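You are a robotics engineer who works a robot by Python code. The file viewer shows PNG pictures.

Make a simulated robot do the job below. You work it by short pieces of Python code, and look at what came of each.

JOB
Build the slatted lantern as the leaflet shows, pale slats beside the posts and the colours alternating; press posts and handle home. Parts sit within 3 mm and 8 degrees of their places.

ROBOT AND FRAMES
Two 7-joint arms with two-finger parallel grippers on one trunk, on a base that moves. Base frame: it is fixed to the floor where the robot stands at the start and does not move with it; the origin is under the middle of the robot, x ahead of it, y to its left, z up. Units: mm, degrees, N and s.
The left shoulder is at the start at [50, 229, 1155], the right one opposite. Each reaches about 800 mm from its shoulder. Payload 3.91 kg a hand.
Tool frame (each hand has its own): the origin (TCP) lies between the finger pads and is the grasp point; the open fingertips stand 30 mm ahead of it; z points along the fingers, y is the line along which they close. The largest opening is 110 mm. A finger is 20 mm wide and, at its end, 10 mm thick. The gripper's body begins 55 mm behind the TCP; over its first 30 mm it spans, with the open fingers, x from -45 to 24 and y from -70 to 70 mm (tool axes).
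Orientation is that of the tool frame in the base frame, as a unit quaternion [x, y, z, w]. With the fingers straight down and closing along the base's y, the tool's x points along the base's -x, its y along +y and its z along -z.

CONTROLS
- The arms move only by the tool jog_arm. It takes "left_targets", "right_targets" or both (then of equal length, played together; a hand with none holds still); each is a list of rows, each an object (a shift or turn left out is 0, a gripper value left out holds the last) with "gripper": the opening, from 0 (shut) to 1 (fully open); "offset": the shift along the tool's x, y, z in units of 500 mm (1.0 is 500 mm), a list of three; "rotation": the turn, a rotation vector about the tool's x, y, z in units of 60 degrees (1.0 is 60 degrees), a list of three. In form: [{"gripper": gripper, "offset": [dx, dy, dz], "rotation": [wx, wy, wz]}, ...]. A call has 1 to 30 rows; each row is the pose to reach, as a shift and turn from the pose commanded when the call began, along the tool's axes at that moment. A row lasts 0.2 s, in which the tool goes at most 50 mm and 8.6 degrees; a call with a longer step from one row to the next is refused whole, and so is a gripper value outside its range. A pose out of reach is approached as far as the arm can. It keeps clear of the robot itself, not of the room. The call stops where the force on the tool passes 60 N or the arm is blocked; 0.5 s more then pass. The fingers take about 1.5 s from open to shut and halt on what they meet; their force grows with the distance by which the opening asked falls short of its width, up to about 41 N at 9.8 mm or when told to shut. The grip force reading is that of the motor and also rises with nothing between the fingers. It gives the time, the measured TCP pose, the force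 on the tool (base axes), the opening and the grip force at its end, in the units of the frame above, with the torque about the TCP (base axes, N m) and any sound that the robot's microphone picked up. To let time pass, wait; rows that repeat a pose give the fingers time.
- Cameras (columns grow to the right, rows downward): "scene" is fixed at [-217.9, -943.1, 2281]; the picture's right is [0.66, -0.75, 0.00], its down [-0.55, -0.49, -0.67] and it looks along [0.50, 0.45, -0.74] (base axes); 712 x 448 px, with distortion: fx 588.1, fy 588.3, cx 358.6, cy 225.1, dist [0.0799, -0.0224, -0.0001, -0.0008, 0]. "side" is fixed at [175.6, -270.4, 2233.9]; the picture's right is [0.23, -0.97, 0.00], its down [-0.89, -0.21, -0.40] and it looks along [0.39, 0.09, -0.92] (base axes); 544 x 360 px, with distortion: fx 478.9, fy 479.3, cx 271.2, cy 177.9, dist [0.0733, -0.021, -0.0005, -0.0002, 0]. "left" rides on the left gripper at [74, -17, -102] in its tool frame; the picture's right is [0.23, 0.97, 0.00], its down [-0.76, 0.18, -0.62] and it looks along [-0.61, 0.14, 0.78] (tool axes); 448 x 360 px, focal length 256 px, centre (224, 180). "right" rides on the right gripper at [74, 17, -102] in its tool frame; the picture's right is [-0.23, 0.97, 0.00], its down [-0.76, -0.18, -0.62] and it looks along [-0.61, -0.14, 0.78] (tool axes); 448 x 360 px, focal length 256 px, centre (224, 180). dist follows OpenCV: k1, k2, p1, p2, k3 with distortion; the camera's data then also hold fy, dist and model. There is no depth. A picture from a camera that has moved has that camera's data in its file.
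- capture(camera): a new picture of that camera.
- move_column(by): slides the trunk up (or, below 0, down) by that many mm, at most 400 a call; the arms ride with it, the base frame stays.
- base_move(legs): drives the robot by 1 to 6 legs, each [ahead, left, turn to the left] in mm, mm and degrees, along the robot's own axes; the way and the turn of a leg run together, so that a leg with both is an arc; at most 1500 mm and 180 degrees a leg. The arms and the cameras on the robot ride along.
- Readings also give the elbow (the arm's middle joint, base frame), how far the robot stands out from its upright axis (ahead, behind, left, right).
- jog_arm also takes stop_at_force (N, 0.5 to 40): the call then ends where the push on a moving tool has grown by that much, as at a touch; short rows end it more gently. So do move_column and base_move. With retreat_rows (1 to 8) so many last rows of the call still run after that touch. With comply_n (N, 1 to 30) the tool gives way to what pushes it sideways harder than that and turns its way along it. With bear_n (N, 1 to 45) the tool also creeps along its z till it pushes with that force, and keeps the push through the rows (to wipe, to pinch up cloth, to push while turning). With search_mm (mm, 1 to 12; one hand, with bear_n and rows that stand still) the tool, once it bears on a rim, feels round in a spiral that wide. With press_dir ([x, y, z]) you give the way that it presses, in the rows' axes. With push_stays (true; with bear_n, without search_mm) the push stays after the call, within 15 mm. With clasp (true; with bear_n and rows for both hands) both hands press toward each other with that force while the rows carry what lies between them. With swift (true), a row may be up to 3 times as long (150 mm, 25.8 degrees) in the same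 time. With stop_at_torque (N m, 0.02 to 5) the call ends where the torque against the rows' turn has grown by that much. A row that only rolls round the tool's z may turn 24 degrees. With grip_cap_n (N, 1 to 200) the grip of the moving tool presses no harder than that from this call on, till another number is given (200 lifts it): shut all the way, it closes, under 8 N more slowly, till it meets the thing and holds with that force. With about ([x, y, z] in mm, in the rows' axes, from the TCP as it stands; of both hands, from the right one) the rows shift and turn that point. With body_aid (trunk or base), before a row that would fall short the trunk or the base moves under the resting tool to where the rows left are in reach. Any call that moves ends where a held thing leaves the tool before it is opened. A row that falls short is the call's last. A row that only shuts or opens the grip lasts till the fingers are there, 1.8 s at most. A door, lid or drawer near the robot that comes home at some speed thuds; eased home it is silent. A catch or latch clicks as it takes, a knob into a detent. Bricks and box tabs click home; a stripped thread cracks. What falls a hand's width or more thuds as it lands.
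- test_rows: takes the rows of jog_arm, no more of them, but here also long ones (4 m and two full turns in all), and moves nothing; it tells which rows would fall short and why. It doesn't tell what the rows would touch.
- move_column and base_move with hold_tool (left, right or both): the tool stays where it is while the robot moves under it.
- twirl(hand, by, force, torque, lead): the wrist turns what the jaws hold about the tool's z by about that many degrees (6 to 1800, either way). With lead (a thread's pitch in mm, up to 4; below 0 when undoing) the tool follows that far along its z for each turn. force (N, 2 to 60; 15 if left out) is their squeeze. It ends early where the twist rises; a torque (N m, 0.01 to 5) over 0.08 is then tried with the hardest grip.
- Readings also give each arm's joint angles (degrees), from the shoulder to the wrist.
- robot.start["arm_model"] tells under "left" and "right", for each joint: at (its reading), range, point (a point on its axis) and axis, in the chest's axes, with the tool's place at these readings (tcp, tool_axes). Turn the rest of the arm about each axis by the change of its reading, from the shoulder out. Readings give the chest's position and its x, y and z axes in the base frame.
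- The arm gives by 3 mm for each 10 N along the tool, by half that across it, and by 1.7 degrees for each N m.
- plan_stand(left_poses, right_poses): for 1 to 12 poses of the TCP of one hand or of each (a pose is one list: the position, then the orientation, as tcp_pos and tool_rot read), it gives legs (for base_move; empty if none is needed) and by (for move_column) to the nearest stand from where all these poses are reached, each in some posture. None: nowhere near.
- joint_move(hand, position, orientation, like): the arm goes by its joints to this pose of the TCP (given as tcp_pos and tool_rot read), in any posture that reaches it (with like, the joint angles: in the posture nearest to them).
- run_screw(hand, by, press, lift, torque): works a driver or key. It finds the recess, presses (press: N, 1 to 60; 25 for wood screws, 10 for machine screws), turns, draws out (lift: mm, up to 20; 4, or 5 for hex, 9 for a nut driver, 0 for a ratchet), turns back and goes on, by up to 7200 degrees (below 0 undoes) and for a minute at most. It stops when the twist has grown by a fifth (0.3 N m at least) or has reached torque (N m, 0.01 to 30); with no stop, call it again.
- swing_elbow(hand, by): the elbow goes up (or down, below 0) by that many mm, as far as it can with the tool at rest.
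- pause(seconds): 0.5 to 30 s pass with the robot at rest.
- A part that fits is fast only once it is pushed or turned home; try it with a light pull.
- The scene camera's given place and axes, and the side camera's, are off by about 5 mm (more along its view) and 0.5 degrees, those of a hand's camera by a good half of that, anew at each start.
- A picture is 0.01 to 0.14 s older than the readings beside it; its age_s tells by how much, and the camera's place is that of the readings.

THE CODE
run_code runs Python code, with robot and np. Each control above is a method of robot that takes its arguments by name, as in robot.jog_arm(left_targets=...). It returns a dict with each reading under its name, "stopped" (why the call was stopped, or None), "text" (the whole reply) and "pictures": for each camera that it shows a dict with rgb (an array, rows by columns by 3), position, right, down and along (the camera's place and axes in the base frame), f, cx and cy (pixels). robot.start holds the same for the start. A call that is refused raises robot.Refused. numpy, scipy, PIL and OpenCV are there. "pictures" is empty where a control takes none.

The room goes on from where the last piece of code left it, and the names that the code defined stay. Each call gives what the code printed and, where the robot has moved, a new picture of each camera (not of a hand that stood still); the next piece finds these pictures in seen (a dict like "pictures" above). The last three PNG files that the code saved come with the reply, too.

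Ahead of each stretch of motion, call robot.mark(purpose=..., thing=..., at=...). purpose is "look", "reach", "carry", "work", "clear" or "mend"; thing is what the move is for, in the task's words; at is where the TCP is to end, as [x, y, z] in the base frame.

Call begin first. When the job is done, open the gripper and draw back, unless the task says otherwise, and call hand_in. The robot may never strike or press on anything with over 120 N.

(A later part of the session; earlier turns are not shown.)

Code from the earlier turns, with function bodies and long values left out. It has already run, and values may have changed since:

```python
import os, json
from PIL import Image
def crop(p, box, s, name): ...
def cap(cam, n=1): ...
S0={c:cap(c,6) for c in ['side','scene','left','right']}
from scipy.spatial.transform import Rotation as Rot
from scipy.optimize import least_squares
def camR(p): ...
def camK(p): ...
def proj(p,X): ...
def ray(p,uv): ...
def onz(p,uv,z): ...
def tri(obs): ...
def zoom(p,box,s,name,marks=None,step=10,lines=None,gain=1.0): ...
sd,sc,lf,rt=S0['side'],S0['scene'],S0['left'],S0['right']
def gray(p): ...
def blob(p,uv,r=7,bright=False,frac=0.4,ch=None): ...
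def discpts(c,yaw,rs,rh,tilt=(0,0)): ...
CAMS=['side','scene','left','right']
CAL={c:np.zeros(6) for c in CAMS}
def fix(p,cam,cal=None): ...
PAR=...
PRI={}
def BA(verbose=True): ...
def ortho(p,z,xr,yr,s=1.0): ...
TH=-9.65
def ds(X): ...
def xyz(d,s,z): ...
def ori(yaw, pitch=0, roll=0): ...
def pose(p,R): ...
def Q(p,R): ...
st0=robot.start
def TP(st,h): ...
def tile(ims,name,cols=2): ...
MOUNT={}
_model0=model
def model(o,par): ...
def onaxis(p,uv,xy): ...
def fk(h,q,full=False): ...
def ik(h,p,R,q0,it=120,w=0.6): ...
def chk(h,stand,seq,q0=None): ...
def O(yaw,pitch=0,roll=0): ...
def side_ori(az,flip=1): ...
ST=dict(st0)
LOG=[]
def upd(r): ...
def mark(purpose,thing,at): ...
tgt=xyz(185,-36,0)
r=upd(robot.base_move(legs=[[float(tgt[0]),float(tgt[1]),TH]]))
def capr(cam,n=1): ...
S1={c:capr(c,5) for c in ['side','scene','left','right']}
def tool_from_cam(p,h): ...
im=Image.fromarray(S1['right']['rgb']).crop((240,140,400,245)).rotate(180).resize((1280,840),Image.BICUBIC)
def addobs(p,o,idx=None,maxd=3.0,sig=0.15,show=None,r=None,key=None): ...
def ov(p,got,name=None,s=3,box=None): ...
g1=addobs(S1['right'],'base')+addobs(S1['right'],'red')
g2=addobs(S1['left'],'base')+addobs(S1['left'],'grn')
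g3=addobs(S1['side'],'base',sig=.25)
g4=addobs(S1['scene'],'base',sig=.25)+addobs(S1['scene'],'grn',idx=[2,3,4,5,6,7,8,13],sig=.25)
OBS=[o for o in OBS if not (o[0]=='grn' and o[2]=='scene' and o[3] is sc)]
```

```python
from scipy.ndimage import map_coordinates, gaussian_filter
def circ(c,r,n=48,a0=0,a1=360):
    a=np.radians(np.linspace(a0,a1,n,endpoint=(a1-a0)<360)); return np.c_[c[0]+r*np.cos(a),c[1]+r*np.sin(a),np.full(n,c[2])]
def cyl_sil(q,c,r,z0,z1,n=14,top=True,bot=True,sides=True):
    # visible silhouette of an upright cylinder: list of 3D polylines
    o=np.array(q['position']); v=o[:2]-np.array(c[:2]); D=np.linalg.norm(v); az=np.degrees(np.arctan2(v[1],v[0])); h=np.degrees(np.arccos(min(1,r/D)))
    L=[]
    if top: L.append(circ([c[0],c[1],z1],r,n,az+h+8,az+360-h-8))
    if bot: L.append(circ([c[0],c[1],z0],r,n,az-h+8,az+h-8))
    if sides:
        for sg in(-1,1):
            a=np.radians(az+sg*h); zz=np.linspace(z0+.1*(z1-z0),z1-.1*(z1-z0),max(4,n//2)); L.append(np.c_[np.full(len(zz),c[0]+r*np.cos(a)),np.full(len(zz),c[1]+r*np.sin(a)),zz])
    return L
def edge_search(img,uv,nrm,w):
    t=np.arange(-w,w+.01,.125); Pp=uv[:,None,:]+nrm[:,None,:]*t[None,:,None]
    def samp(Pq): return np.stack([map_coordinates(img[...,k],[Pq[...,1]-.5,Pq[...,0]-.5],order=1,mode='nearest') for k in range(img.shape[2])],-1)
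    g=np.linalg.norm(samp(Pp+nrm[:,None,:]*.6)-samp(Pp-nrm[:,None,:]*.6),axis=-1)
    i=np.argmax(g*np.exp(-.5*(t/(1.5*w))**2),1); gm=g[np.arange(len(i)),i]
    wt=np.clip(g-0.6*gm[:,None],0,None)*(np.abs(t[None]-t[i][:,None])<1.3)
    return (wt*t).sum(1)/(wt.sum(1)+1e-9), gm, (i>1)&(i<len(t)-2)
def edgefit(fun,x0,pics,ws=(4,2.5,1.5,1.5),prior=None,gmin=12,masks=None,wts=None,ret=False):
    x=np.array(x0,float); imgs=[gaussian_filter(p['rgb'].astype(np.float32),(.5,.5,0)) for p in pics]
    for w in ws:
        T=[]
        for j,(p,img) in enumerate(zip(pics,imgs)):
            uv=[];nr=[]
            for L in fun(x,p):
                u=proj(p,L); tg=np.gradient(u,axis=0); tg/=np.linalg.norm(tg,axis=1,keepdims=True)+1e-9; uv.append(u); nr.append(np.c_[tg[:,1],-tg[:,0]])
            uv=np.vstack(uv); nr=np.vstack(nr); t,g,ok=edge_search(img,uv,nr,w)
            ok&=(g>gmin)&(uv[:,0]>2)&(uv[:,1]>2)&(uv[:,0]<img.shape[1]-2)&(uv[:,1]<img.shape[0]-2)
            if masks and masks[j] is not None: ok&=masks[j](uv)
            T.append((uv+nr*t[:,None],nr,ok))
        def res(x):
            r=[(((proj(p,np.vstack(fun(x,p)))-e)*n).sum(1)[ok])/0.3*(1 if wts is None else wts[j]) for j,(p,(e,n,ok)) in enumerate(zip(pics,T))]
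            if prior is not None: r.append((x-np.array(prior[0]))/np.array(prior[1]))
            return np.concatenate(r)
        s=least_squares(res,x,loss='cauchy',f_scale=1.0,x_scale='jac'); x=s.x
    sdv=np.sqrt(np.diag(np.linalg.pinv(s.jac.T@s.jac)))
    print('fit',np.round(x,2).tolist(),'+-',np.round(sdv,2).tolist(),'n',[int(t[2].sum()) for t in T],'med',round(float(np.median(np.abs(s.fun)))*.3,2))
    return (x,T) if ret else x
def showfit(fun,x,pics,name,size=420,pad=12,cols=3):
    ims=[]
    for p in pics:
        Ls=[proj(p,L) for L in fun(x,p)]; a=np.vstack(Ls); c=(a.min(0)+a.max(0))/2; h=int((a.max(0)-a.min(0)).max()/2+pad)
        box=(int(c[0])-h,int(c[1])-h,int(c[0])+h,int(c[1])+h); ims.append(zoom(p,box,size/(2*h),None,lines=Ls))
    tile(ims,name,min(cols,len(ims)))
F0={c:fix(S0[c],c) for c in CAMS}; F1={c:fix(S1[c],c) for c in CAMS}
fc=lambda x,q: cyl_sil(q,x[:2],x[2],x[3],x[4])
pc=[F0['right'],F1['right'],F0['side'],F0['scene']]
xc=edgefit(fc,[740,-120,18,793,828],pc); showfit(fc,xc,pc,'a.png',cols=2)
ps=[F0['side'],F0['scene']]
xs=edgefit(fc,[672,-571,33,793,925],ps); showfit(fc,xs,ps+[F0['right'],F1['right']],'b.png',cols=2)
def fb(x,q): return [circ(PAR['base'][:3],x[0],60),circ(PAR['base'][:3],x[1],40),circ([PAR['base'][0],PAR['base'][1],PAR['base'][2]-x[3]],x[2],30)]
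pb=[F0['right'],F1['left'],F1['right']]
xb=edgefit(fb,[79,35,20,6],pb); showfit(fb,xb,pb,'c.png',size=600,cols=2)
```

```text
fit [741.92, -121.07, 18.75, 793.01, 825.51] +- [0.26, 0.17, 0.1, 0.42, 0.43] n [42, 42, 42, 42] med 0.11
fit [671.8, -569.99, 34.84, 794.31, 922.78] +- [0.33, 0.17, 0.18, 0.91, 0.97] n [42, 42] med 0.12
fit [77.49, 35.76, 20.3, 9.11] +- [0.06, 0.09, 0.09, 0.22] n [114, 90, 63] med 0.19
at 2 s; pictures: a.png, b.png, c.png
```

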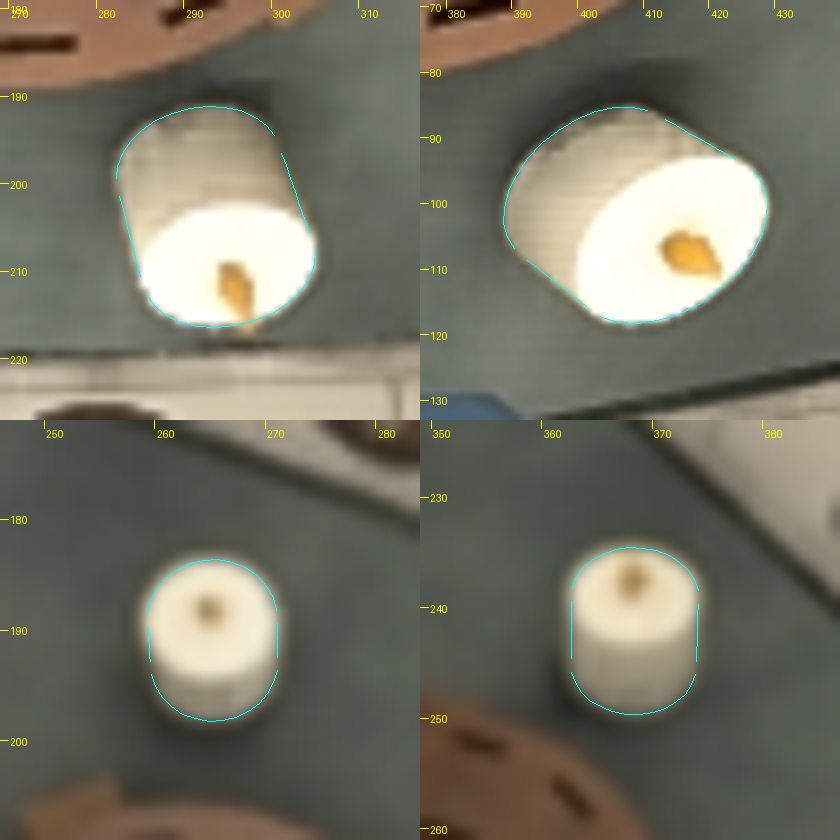

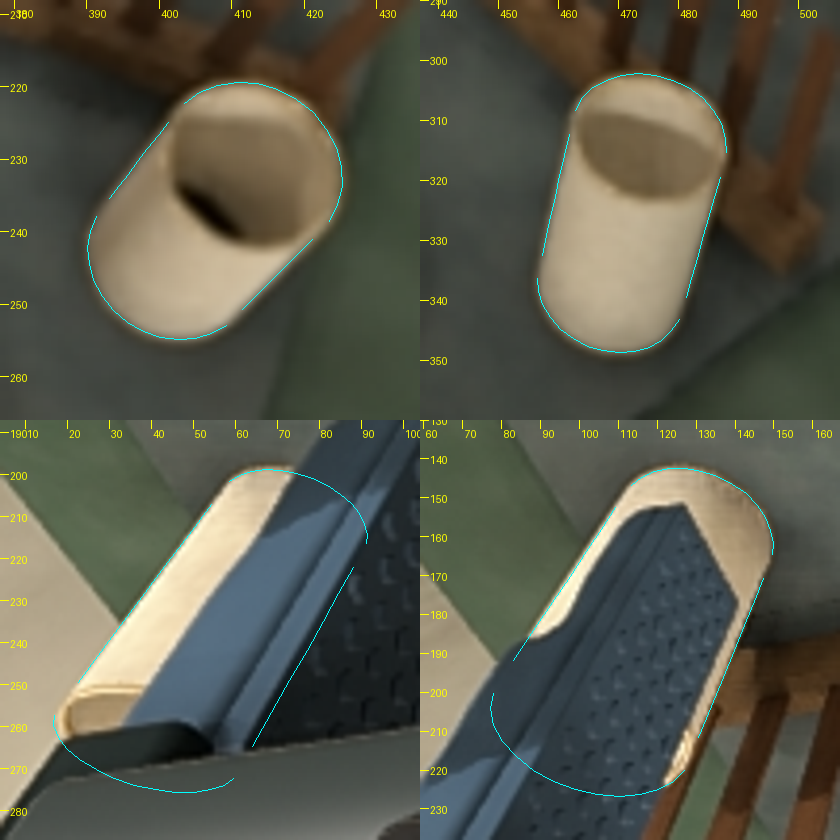

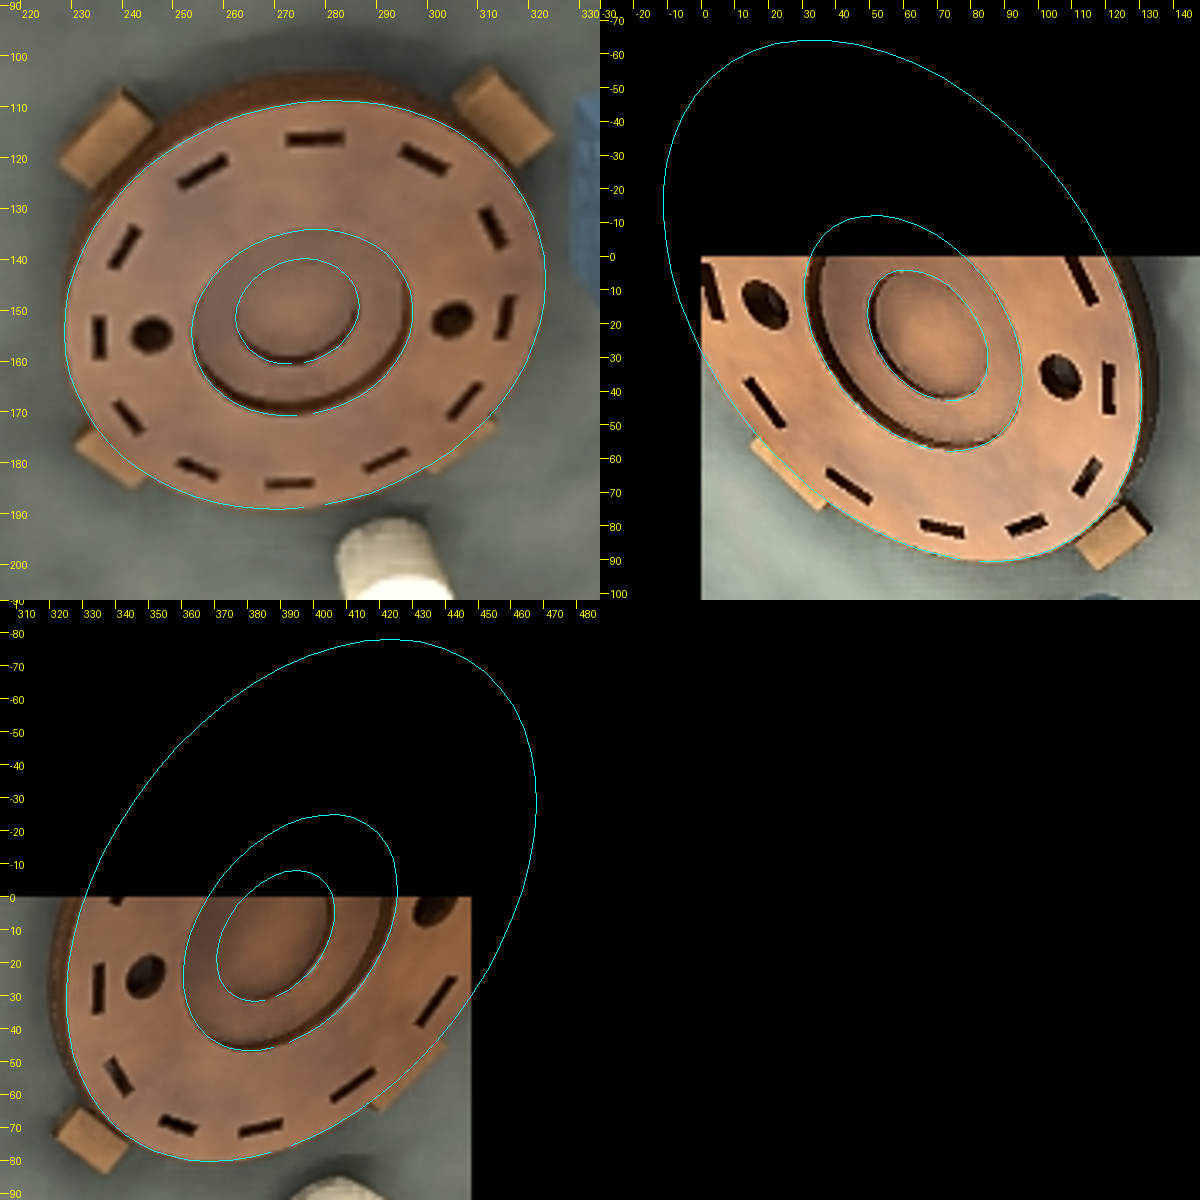

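```python
from scipy.spatial.transform import Slerp
GRIP={'left':110.,'right':110.}
def now(h):
    p=robot.capture(camera=h)['pictures'][h]; return tool_from_cam(p,h)
def mkpath(p0,R0,g0,wps,v=42,w=7.5,ramp=2.5,minrows=2):
    # wps: list of (pos, Rot or None, grip mm or None, blend mm); returns dense-timed poses
    Ps=[np.array(p0,float)]; Rs=[R0]; Gs=[g0]; B=[0]
    for wp in wps:
        wp=list(wp)+[None]*(4-len(wp)); Ps.append(np.array(wp[0],float)); Rs.append(Rs[-1] if wp[1] is None else wp[1]); Gs.append(Gs[-1] if wp[2] is None else wp[2]); B.append(wp[3] or 0)
    n=len(Ps)-1; Ps=np.array(Ps); sl=Slerp(np.arange(n+1),Rot.concatenate(Rs)); Ln=np.maximum(np.linalg.norm(np.diff(Ps,axis=0),axis=1),1e-6)
    u=np.linspace(0,n,200*n+1); P=np.stack([np.interp(u,np.arange(n+1),Ps[:,k]) for k in range(3)],1)
    for i in range(1,n):
        if B[i]>0:
            a=min(B[i]/Ln[i-1],.5 if i>1 else .9); b=min(B[i]/Ln[i],.5 if i<n-1 else .9); m=(u>i-a)&(u<i+b); t=((u[m]-(i-a))/(a+b))[:,None]
            A=Ps[i]+(Ps[i-1]-Ps[i])*a; C=Ps[i]+(Ps[i+1]-Ps[i])*b; P[m]=(1-t)**2*A+2*t*(1-t)*Ps[i]+t*t*C
    RR=sl(u); dp=np.linalg.norm(np.diff(P,axis=0),axis=1); da=np.degrees((RR[1:]*RR[:-1].inv()).magnitude())
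    c=np.r_[0,np.cumsum(np.maximum(np.maximum(dp/v,da/w),1e-9))]; T=c[-1]
    N=max(minrows,int(np.ceil(T+ramp-1e-6))); tt=np.linspace(0,N,400); rp=min(ramp,N/2)
    vel=np.minimum(1,np.minimum(tt,N-tt)/rp) if rp>0 else np.ones_like(tt); ss=np.r_[0,np.cumsum((vel[1:]+vel[:-1])/2)]; ss=ss/ss[-1]*T
    uu=np.interp(np.interp(np.arange(1,N+1),tt,ss),c,u); uu[-1]=n
    return [(np.array([np.interp(x,u,P[:,k]) for k in range(3)]),sl(min(x,n)),Gs[min(n,int(np.ceil(x-1e-9)))]) for x in uu]
def torows(p0,R0,path):
    return [dict(gripper=float(np.clip(g/110,0,1)),offset=[float(x) for x in R0.inv().apply(p-p0)/500],rotation=[float(x) for x in np.degrees((R0.inv()*R).as_rotvec())/60]) for p,R,g in path]
def brief(r,hs):
    for h in hs:
        p,R=now(h); e=(Rot.from_euler('z',TH,degrees=True).inv()*R*Rot.from_quat([0,1,0,0]).inv()).as_euler('ZYX',degrees=True)
        print(f"t={r['time']} {h} dsz {ds(p)} ypr {e} F {r[h+'_contact_force']} T {r[h+'_wrist_torque']} w {r[h+'_gripper_width']} gf {r[h+'_grasp_force']} q {r[h+'_joint angles']} elbow {ds(r[h+'_elbow']).round(0)}")
    if r['stopped']: print('STOPPED',r['stopped'])
    ex=[l for l in r['text'].split('\n') if not l.startswith(('time','left_','right_','trunk','robot x','stands','chest'))]
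    if ex: print(ex)
def go(left=None,right=None,v=42,w=7.5,ramp=2.5,test=True,dry=False,hold=0,minrows=2,quiet=False,**kw):
    a={}; paths={}; cur={}
    for h,wps in (('left',left),('right',right)):
        if wps is not None: cur[h]=now(h); paths[h]=mkpath(*cur[h],GRIP[h],wps,v,w,ramp,minrows)
    N=max(len(p) for p in paths.values())
    for h in paths:
        if len(paths[h])<N: paths[h]=mkpath(*cur[h],GRIP[h],dict(left=left,right=right)[h],v,w,ramp,N)
        paths[h]+= [paths[h][-1]]*hold; a[h+'_targets']=torows(*cur[h],paths[h])
    if test or dry:
        t=robot.test_rows(**a)
        if dry: print(N,'rows;',t['text']); return t
        if not okrows(t): print('NOT RUN',t['text']); raise RuntimeError('rows fall short')
    r=upd(robot.jog_arm(**a,**kw))
    for h in paths: GRIP[h]=paths[h][-1][2]
    if not quiet: brief(r,list(paths))
    return r
candle=np.array([xc[0],xc[1],793.])
t=go(left=[(candle+[0,0,115],O(0),64)],dry=True); print({k:v for k,v in t.items() if k!='pictures'})
t=go(left=[(candle+[200,0,115],O(0),64)],dry=True); print({k:v for k,v in t.items() if k!='pictures'})
```

```text
9 rows; every row is in reach
{'stopped': None, 'text': 'every row is in reach', 'every row is in reach': ''}
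12 rows; left hand would fall short: row 8, 9, 10, 11, 12 (row 8: the arm is stretched; short by 20.0 mm and 0.0 degrees; no clear posture reaches the last pose from here; it does with the base 200.0 mm ahead and 0.0 to the left; with body_aid the robot looks for a place from which the rows are in reach)
{'stopped': None, 'text': 'left hand would fall short: row 8, 9, 10, 11, 12 (row 8: the arm is stretched; short by 20.0 mm and 0.0 degrees; no clear posture reaches the last pose from here; it does with the base 200.0 mm ahead and 0.0 to the left; with body_aid the robot looks for a place from which the rows are in reach)', 'left hand would fall short': 'row 8, 9, 10, 11, 12 (row 8: the arm is stretched; short by 20.0 mm and 0.0 degrees; no clear posture reaches the last pose from here; it does with the base 200.0 mm ahead and 0.0 to the left; with body_aid the robot looks for a place from which the rows are in reach)'}
at 2 s; pictures: scene, side
```

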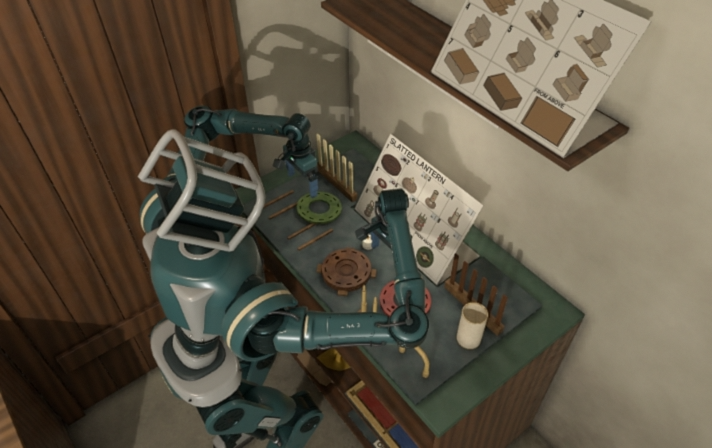

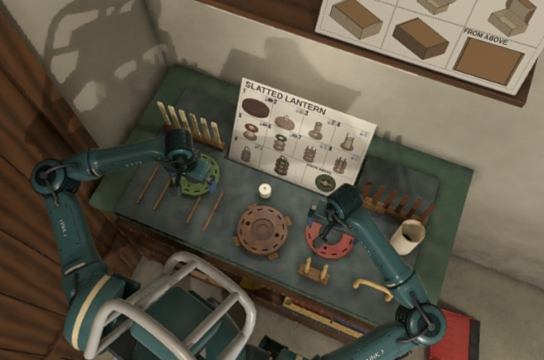

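```python
def okrows(t): return t['text'].startswith('every row is in reach')
shade=np.array([xs[0],xs[1],793.])
mark('reach','candle',candle+[0,0,105])
r=go(left=[(candle+[0,0,105],O(0),64)],right=[(shade+[0,0,190],O(-35),100)])
print({k:(v['position'] if isinstance(v,dict) else v) for k,v in r['pictures'].items()})
print(ds(candle),ds(shade))
S2={c:capr(c,4) for c in ['left','right']}; F2={c:fix(S2[c],c) for c in S2}
showfit(fc,xc,[F2['left']],'a.png',size=700,pad=40); showfit(fc,xs,[F2['right']],'b.png',size=700,pad=30)
```

```text
t=4.2 left dsz [750.74   4.54 898.97] ypr [-0.07  0.18 -0.03] F [0.1, 0.8, -0.3] T [0.0, 0.01, 0.0] w 64.4 gf 0.0 q [84.7, 10.2, -93.1, 58.0, -92.2, 83.8, -131.9] elbow [ 538.  213. 1120.]
t=4.2 right dsz [ 759.   -448.94  983.93] ypr [-35.01   0.16  -0.13] F [-0.5, 0.4, 0.5] T [0.01, -0.02, 0.03] w 99.9 gf 0.2 q [89.6, 45.4, -84.0, 56.9, -93.3, 94.8, -133.7] elbow [ 459. -491. 1152.]
["left joints allow a turn about the tool's z of: [40.0, -300.0]", "right joints allow a turn about the tool's z of: [300.0, -30.0]"]
{}
[751.72   5.01 793.  ] [ 757.84 -449.31  793.  ]
at 4 s; pictures: scene, right, left, side, a.png, b.png
```

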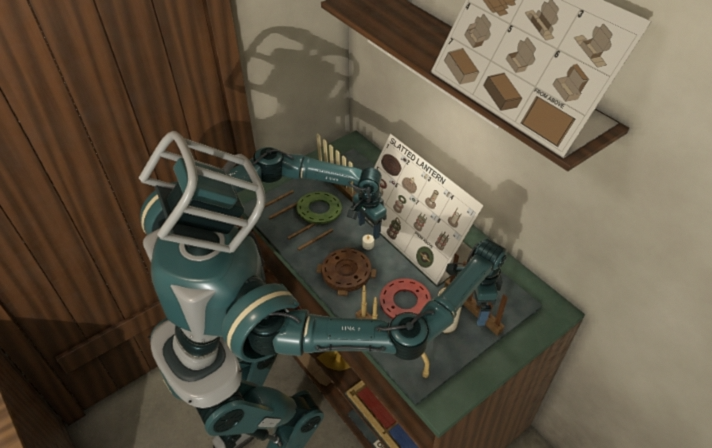

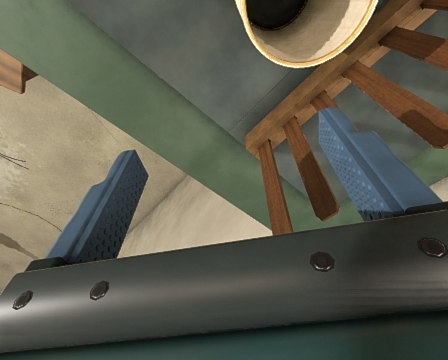

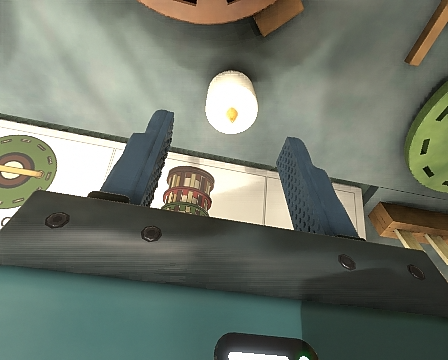

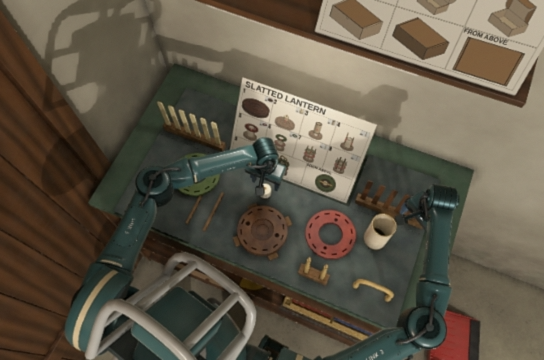

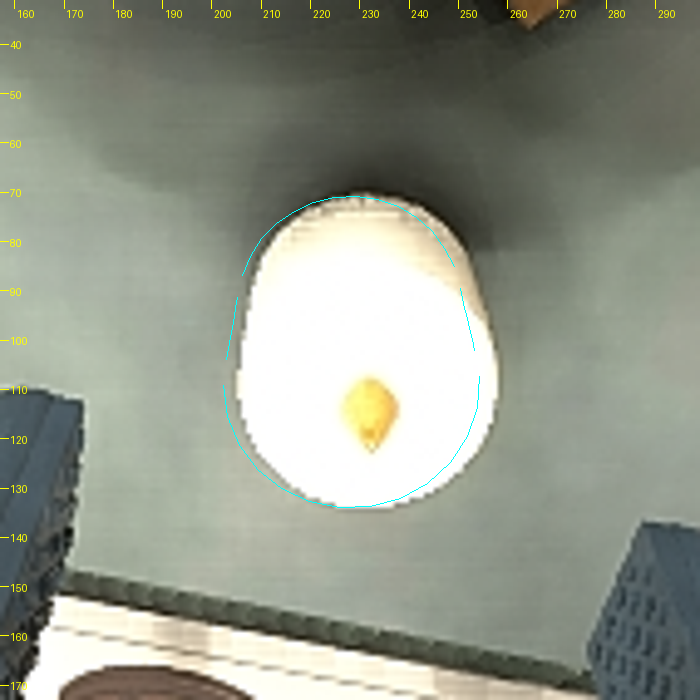

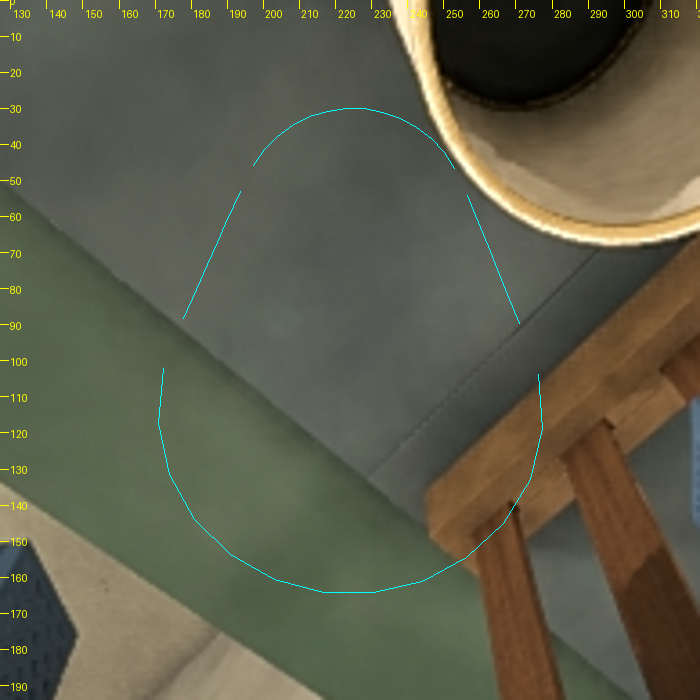

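```python
S2.update({c:capr(c,4) for c in ['side','scene']}); F2={c:fix(S2[c],c) for c in S2}
tile([zoom(S1['side'],(130,90,450,320),2,None,step=0),zoom(S2['side'],(130,90,450,320),2,None,step=0),zoom(S1['scene'],(250,130,570,400),2,None,step=0),zoom(S2['scene'],(250,130,570,400),2,None,step=0)],'a.png')
c0=onz(F2['side'],[(384.5,224)],923)[0]; print(c0,ds(c0))
ftop=lambda x,q: cyl_sil(q,x[:2],x[2],x[3],x[4],n=30)
xs2=edgefit(ftop,[c0[0],c0[1],34.8,793,923],[F2['side']],prior=([0,0,34.8,793,923],[1e4,1e4,.2,.5,.5])); print(ds([xs2[0],xs2[1],0]))
showfit(ftop,xs2,[F2['side'],F2['right']],'b.png',size=600,cols=2)
zoom(S2['left'],(120,90,330,230),6,'c.png')
```

```text
[ 674.35 -489.69  923.  ] [ 746.89 -369.72  923.  ]
fit [670.93, -489.28, 34.9, 793.26, 922.73] +- [0.29, 0.19, 0.13, 0.69, 0.7] n [90] med 0.11
[ 743.45 -369.89    0.  ]
at 4 s; pictures: a.png, b.png, c.png
```

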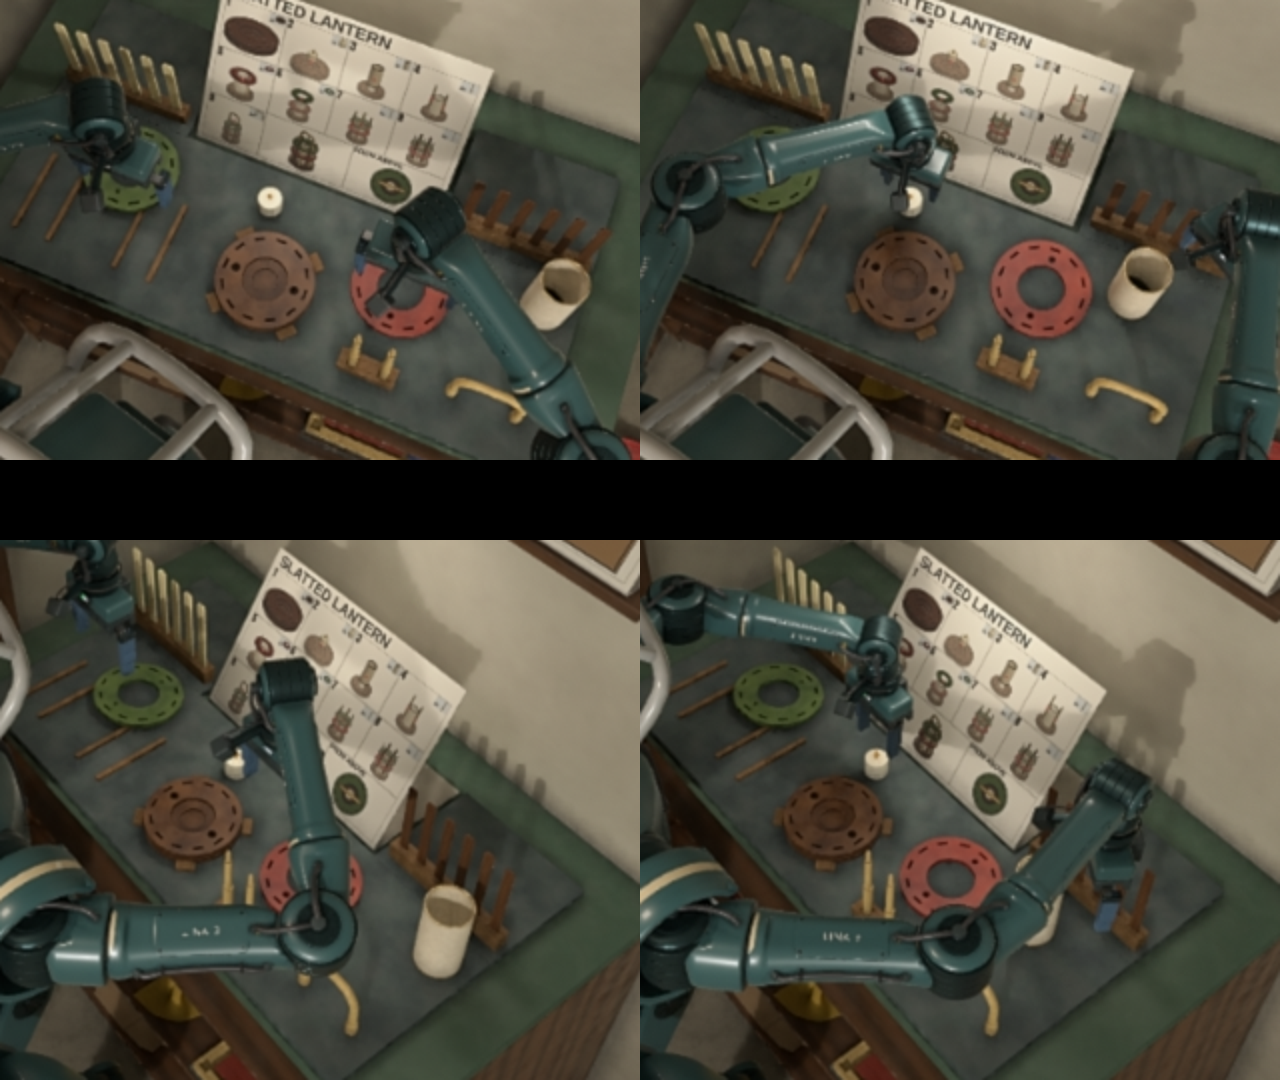

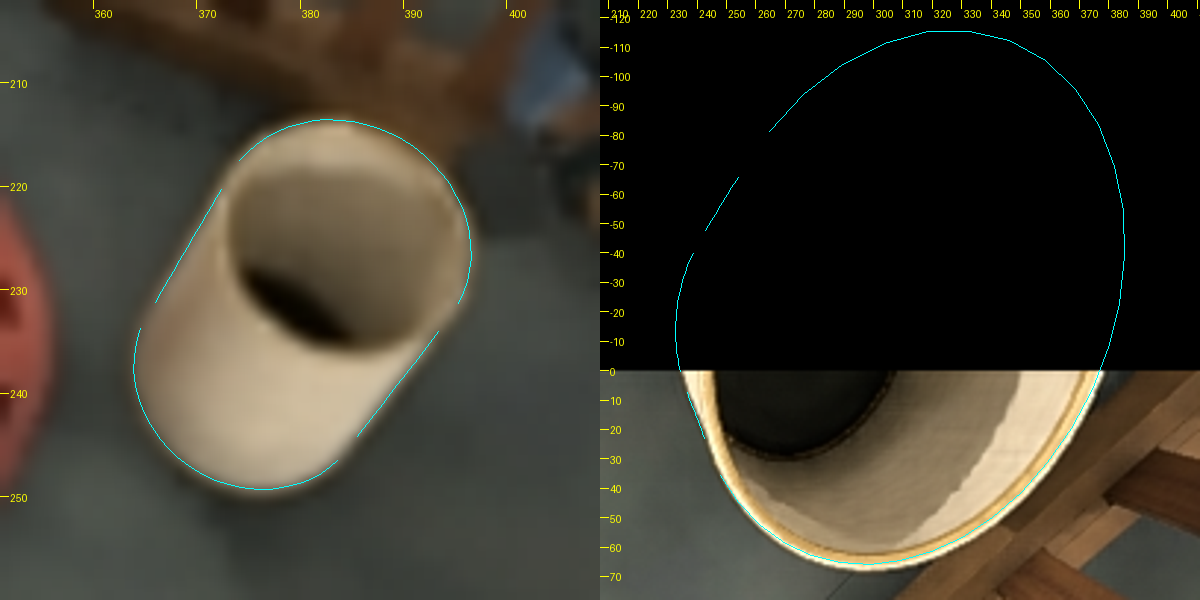

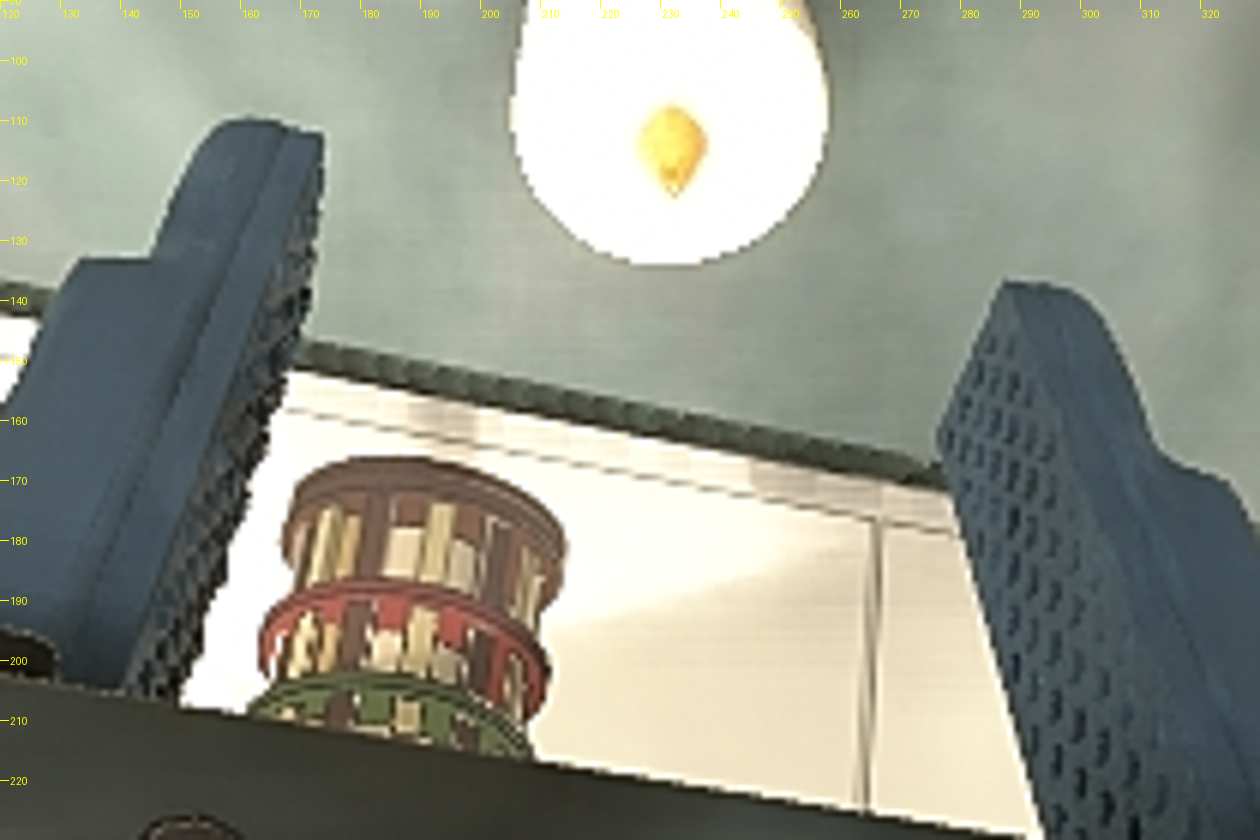

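```python
for c in CAMS: CAL[c]=np.r_[CAL[c][:6],0.]
SIG={'side':[4,4,10,.4,.4,.4,.01],'scene':[4,4,10,.4,.4,.4,.01],'left':[2,2,5,.25,.25,.25,.01],'right':[2,2,5,.25,.25,.25,.01]}
def fix(p,cam=None,cal=None,dp=None):
    cam=cam or p['cam']; d=(CAL if cal is None else cal)[cam]; R=camR(p)
    q=dict(p); q['position']=np.array(p['position'])+d[:3]@R
    R2=Rot.from_rotvec(np.radians(d[3:6])).as_matrix().T@R
    if dp is not None:
        q['position']=q['position']+dp[:3]; R2=R2@Rot.from_rotvec(np.radians(dp[3:6])).as_matrix().T
    q['right'],q['down'],q['along']=R2; q['f']=p['f']*(1+d[6]/100)
    if 'fy' in p: q['fy']=p['fy']*(1+d[6]/100)
    return q
def model(o,par):
    if o=='fing':
        a,b,c,x0=par[o]; return np.array([[x0+x,sg*(wd/2+b-55),c] for wd in FW for sg in(-1,1) for x in(-a,a)])
    return _model0(o,par)
FW=[110.,64.,100.]
PN=[.3,.03]; DP={}
def BA(verbose=1,show=None):
    names=list(PAR); groups={}
    for ob in OBS: groups.setdefault((id(ob[3]),ob[2]),[]).append(ob)
    hk=[k for k,obs in groups.items() if k[1] in('left','right') and obs[0][3].get('tag')!='tool'] if PN else []
    x0=np.concatenate([CAL[c] for c in CAMS]+[PAR[n] for n in names]+[DP.get(k,np.zeros(6)) for k in hk])
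    def un(x):
        cal={c:x[7*i:7*i+7] for i,c in enumerate(CAMS)}; par={}; j=28; dp={}
        for n in names: par[n]=x[j:j+len(PAR[n])]; j+=len(PAR[n])
        for k in hk: dp[k]=x[j:j+6]; j+=6
        return cal,par,dp
    def res(x,det=False):
        cal,par,dp=un(x); r=[]; M={o:model(o,par) for o in names if o not in('rs','rh')}; D={}
        for k,obs in groups.items():
            q=fix(obs[0][3],k[1],cal,dp.get(k))
            e=proj(q,[M[ob[0]][ob[1]] for ob in obs])-np.array([ob[4] for ob in obs])
            r.append((e/np.array([ob[5] for ob in obs])[:,None]).ravel())
            if det:
                for ob,ee in zip(obs,e): D.setdefault((ob[0],k[1],ob[3].get('tag','0')),[]).append(ee)
        for c in CAMS: r.append(cal[c]/np.array(SIG[c]))
        for n,(m,s) in PRI.items(): r.append((par[n]-m)/s)
        for k in hk: r.append(dp[k]/np.repeat(PN,3))
        return D if det else np.concatenate(r)
    s=least_squares(res,x0,loss='soft_l1',f_scale=2.0,x_scale='jac',max_nfev=25)
    cal,par,dp=un(s.x); CAL.update(cal); PAR.update(par); DP.update(dp)
    sc_,sp_,_=un(np.sqrt(np.diag(np.linalg.pinv(s.jac.T@s.jac))))
    if verbose:
        print('cost',round(s.cost,1))
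        for c in CAMS: print(c,CAL[c],'+-',sc_[c])
        for n in (show or names): print(n,np.round(PAR[n],3).tolist(),'+-',sp_[n])
        for k in hk: print(k[1],groups[k][0][3].get('tag','0'),dp[k])
    if verbose>1:
        for k,e in res(s.x,True).items(): print(k,len(e),np.mean(e,0),np.std(e,0))
for i,uv in {5:(173.9,112.2),6:(276.1,162.3),7:(287.5,136.7)}.items(): OBS.append(('fing',i,'left',MOUNT['left'],np.array(uv),0.4))
PAR['cand']=np.array([xc[0],xc[1],xc[4]])
for p,c in ((S0['right'],'right'),(S1['right'],'right'),(S2['left'],'left'),(sd,'side'),(sc,'scene')):
    q=fix(p,c); x=edgefit(lambda x,q:cyl_sil(q,x[:2],x[2],x[3],825.5,n=24),[xc[0],xc[1],18.9,793],[q],ws=(4,3,2,1.5))
    OBS.append(('cand',0,c,p,proj(q,[x[0],x[1],825.5])[0],0.2))
BA(2,['rs','rh','base','red','grn','cand','fing'])
zoom(S2['right'],(110,95,350,200),5.5,'a.png')
```

```text
fit [742.61, -121.31, 18.41, 791.73] +- [0.42, 0.14, 0.17, 0.68] n [72] med 0.13
fit [741.84, -121.22, 18.83, 793.24] +- [0.16, 0.13, 0.08, 0.42] n [72] med 0.1
fit [741.52, -118.65, 18.97, 794.35] +- [0.09, 0.05, 0.05, 0.54] n [72] med 0.12
fit [742.07, -120.56, 18.63, 792.47] +- [0.43, 0.21, 0.25, 1.89] n [72] med 0.08
fit [742.29, -120.27, 18.41, 792.41] +- [0.36, 0.33, 0.22, 0.91] n [72] med 0.07
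cost 128.8
side [ 0.95  4.65 -1.22  0.34  0.06  0.02  0.  ] +- [2.71 3.34 1.88 0.13 0.1  0.07 0.01]
scene [ 1.13  1.93  5.86 -0.01 -0.36 -0.49  0.  ] +- [3.04 3.11 2.74 0.1  0.09 0.09 0.01]
left [-2.61  1.24 -2.26  0.02 -0.2   0.17  0.  ] +- [0.26 0.46 1.18 0.1  0.08 0.06 0.01]
right [-0.46 -2.52  4.87  0.39 -0.11 -0.02 -0.  ] +- [0.28 0.44 1.04 0.09 0.08 0.06 0.01]
rs [65.812] +- [0.1]
rh [48.861] +- [0.09]
base [611.463, -142.015, 817.629, 80.345, 0.0, 0.0] +- [0.66 0.32 1.3  0.07 0.   0.  ]
red [651.021, -350.021, 803.487, -9.812, 0.0, -0.0] +- [0.72 0.5  1.31 0.08 0.   0.  ]
grn [749.271, 115.364, 810.182, -9.023, -0.087, 0.02] +- [0.83 0.44 1.36 0.1  0.   0.  ]
cand [740.836, -119.292, 827.033] +- [0.89 0.4  1.63]
fing [9.649, 56.256, 29.891, 0.008] +- [0.13 0.35 0.49 0.2 ]
right 0 [-0.46 -0.19  0.39 -0.02  0.01 -0.01]
left 0 [ 0.15 -0.01  0.06 -0.01 -0.01  0.01]
right t1.9 [ 0.34  0.47 -0.27  0.03 -0.01  0.01]
left t1.9 [-0.13  0.25 -0.14  0.02  0.01 -0.  ]
left t4.2 [ 0.07 -0.51  0.01 -0.01 -0.   -0.01]
('base', 'right', '0') 14 [0.02 0.  ] [0.1  0.07]
('red', 'right', '0') 10 [-0.05  0.  ] [0.1  0.06]
('post1', 'right', '0') 1 [0.16 0.32] [0. 0.]
('leafBR', 'right', '0') 1 [-0.06  0.24] [0. 0.]
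('cand', 'right', '0') 1 [ 0.2  -0.29] [0. 0.]
('base', 'left', '0') 4 [-0.01  0.05] [0.09 0.1 ]
('grn', 'left', '0') 6 [ 0.01 -0.02] [0.11 0.06]
('stick1', 'left', '0') 1 [0.04 0.08] [0. 0.]
('stick2', 'left', '0') 1 [0.06 0.02] [0. 0.]
('base', 'side', '0') 9 [0.01 0.05] [0.19 0.23]
('red', 'side', '0') 14 [-0.01 -0.01] [0.09 0.11]
('grn', 'side', '0') 14 [-0.   -0.01] [0.15 0.16]
('wick', 'side', '0') 1 [ 0.09 -0.1 ] [0. 0.]
('post1', 'side', '0') 1 [-0.08  0.6 ] [0. 0.]
('post2', 'side', '0') 1 [0.12 0.63] [0. 0.]
('pale1', 'side', '0') 1 [-0.12  0.14] [0. 0.]
('pale6', 'side', '0') 1 [-0.09  0.11] [0. 0.]
('dark1', 'side', '0') 1 [-0.01  0.02] [0. 0.]
('dark6', 'side', '0') 1 [ 0.18 -0.25] [0. 0.]
('shadetop', 'side', '0') 1 [-0.14  0.18] [0. 0.]
('leafBR', 'side', '0') 1 [-0.45 -0.08] [0. 0.]
('leafBL', 'side', '0') 1 [ 0.01 -0.01] [0. 0.]
('leafTL', 'side', '0') 1 [ 0.06 -0.08] [0. 0.]
('leafTR', 'side', '0') 1 [-0.07  0.1 ] [0. 0.]
('stick1', 'side', '0') 1 [-0.08  0.22] [0. 0.]
('stick2', 'side', '0') 1 [0.15 0.11] [0. 0.]
('cand', 'side', '0') 1 [-0.03  0.01] [0. 0.]
('base', 'scene', '0') 7 [-0.01  0.  ] [0.1  0.09]
('red', 'scene', '0') 14 [-0.02  0.  ] [0.16 0.1 ]
('wick', 'scene', '0') 1 [-0.13  0.06] [0. 0.]
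('post1', 'scene', '0') 1 [-0.01  0.41] [0. 0.]
('post2', 'scene', '0') 1 [-0.05 -0.21] [0. 0.]
('pale1', 'scene', '0') 1 [ 0.19 -0.09] [0. 0.]
('pale6', 'scene', '0') 1 [ 0.14 -0.07] [0. 0.]
('dark1', 'scene', '0') 1 [ 0.02 -0.01] [0. 0.]
('dark6', 'scene', '0') 1 [-0.25  0.16] [0. 0.]
('shadetop', 'scene', '0') 1 [ 0.19 -0.11] [0. 0.]
('leafBR', 'scene', '0') 1 [0.07 0.43] [0. 0.]
('leafBL', 'scene', '0') 1 [-0.01  0.01] [0. 0.]
('leafTL', 'scene', '0') 1 [-0.09  0.05] [0. 0.]
('leafTR', 'scene', '0') 1 [ 0.1  -0.07] [0. 0.]
('stick1', 'scene', '0') 1 [0.18 0.02] [0. 0.]
('stick2', 'scene', '0') 1 [-0.   -0.09] [0. 0.]
('cand', 'scene', '0') 1 [0.02 0.11] [0. 0.]
('fing', 'right', 'tool') 4 [-0.08 -0.18] [0.19 0.57]
('fing', 'left', 'tool') 7 [-0.01 -0.24] [0.2  0.74]
('base', 'right', 't1.9') 7 [-0.03 -0.02] [0.11 0.13]
('red', 'right', 't1.9') 14 [ 0.03 -0.  ] [0.08 0.08]
('post2', 'right', 't1.9') 1 [0.07 0.07] [0. 0.]
('cand', 'right', 't1.9') 1 [0.14 0.11] [0. 0.]
('base', 'left', 't1.9') 8 [ 0.02 -0.03] [0.12 0.17]
('grn', 'left', 't1.9') 14 [-0.01  0.  ] [0.13 0.07]
('base', 'side', 't1.9') 14 [-0.01  0.03] [0.16 0.21]
('base', 'scene', 't1.9') 14 [ 0.03 -0.03] [0.17 0.13]
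('grn', 'scene', 't1.9') 8 [-0.13 -0.02] [0.43 0.09]
('cand', 'left', 't4.2') 1 [-0.13  0.01] [0. 0.]
at 4 s; pictures: a.png
```

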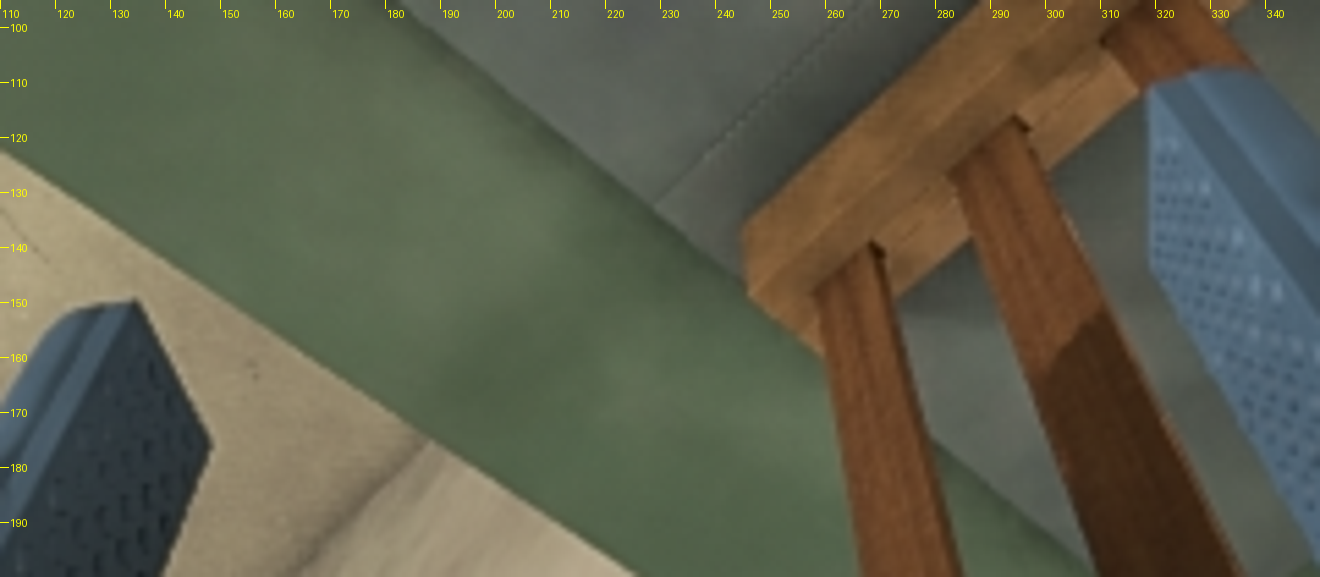

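```python
for i,uv in {8:(148.7,176.0),9:(134.5,149.2),10:(318.8,143.2),11:(318.3,110.8)}.items(): OBS.append(('fing',i,'right',MOUNT['right'],np.array(uv),0.4))
PRI['fing']=(np.array([10.,55.5,30.,0]),np.array([.5,1.0,.6,.2])); PN=[.45,.04]
BA(1,['rs','rh','base','red','cand','fing'])
candle=PAR['cand']-[0,0,32]; print(candle)
mark('reach','candle',candle+[0,0,45])
r=go(left=[(candle+[0,0,45],O(0),56)],v=30)
def grip(h,wd,cap=None,rows=1,quiet=False,**kw):
    if cap: kw['grip_cap_n']=cap
    r=upd(robot.jog_arm(**{h+'_targets':[dict(gripper=wd/110)]*rows},**kw)); GRIP[h]=wd
    if not quiet: brief(r,[h])
    return r
pa=capr('left',2)
r=grip('left',0,20)
pb=capr('left',2); tile([zoom(pa,(140,70,320,230),3.5,None),zoom(pb,(140,70,320,230),3.5,None)],'a.png')
```

```text
cost 123.5
side [ 0.8   4.76 -1.55  0.33  0.05  0.    0.  ] +- [2.71 3.36 2.08 0.13 0.1  0.07 0.01]
scene [ 0.87  1.83  6.05 -0.   -0.37 -0.51  0.  ] +- [3.05 3.11 3.   0.1  0.09 0.09 0.01]
left [-2.62  1.39 -3.22  0.04 -0.19  0.16  0.  ] +- [0.28 0.51 1.22 0.11 0.09 0.07 0.01]
right [-0.48 -2.62  3.95  0.38 -0.1  -0.05 -0.  ] +- [0.27 0.48 1.08 0.1  0.08 0.06 0.01]
rs [65.781] +- [0.11]
rh [48.842] +- [0.1]
base [610.881, -141.883, 818.518, 80.365, 0.0, 0.0] +- [0.72 0.36 1.42 0.07 0.   0.  ]
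red [650.469, -349.779, 804.497, -9.791, 0.0, -0.0] +- [0.79 0.57 1.42 0.08 0.   0.  ]
cand [739.983, -119.346, 828.301] +- [0.96 0.45 1.7 ]
fing [9.82, 56.538, 29.868, -0.003] +- [0.11 0.35 0.59 0.2 ]
right 0 [-0.44 -0.22  0.57 -0.02  0.01 -0.02]
left 0 [ 0.21  0.02  0.04 -0.01 -0.01  0.01]
right t1.9 [ 0.43  0.46 -0.24  0.03 -0.01  0.01]
left t1.9 [-0.15  0.32 -0.23  0.02  0.01 -0.  ]
left t4.2 [-0.01 -0.58 -0.03 -0.01  0.   -0.01]
[ 739.98 -119.35  796.3 ]
t=5.6 left dsz [750.41   6.65 842.19] ypr [-0.06  0.16 -0.02] F [-0.8, -1.2, -0.6] T [0.0, -0.01, -0.01] w 56.5 gf 0.2 q [79.4, 9.0, -95.1, 54.3, -94.6, 78.5, -133.8] elbow [ 534.  203. 1091.]
["left joints allow a turn about the tool's z of: [30.0, -310.0]"]
t=6.9 left dsz [751.98   6.44 841.84] ypr [-0.08 -0.18  0.36] F [0.1, 0.0, 1.0] T [-0.01, -0.02, -0.02] w 36.0 gf 18.5 q [79.5, 8.9, -95.3, 54.4, -94.9, 78.4, -133.5] elbow [ 534.  203. 1091.]
["left joints allow a turn about the tool's z of: [30.0, -310.0]"]
at 7 s; pictures: scene, left, side, a.png
```

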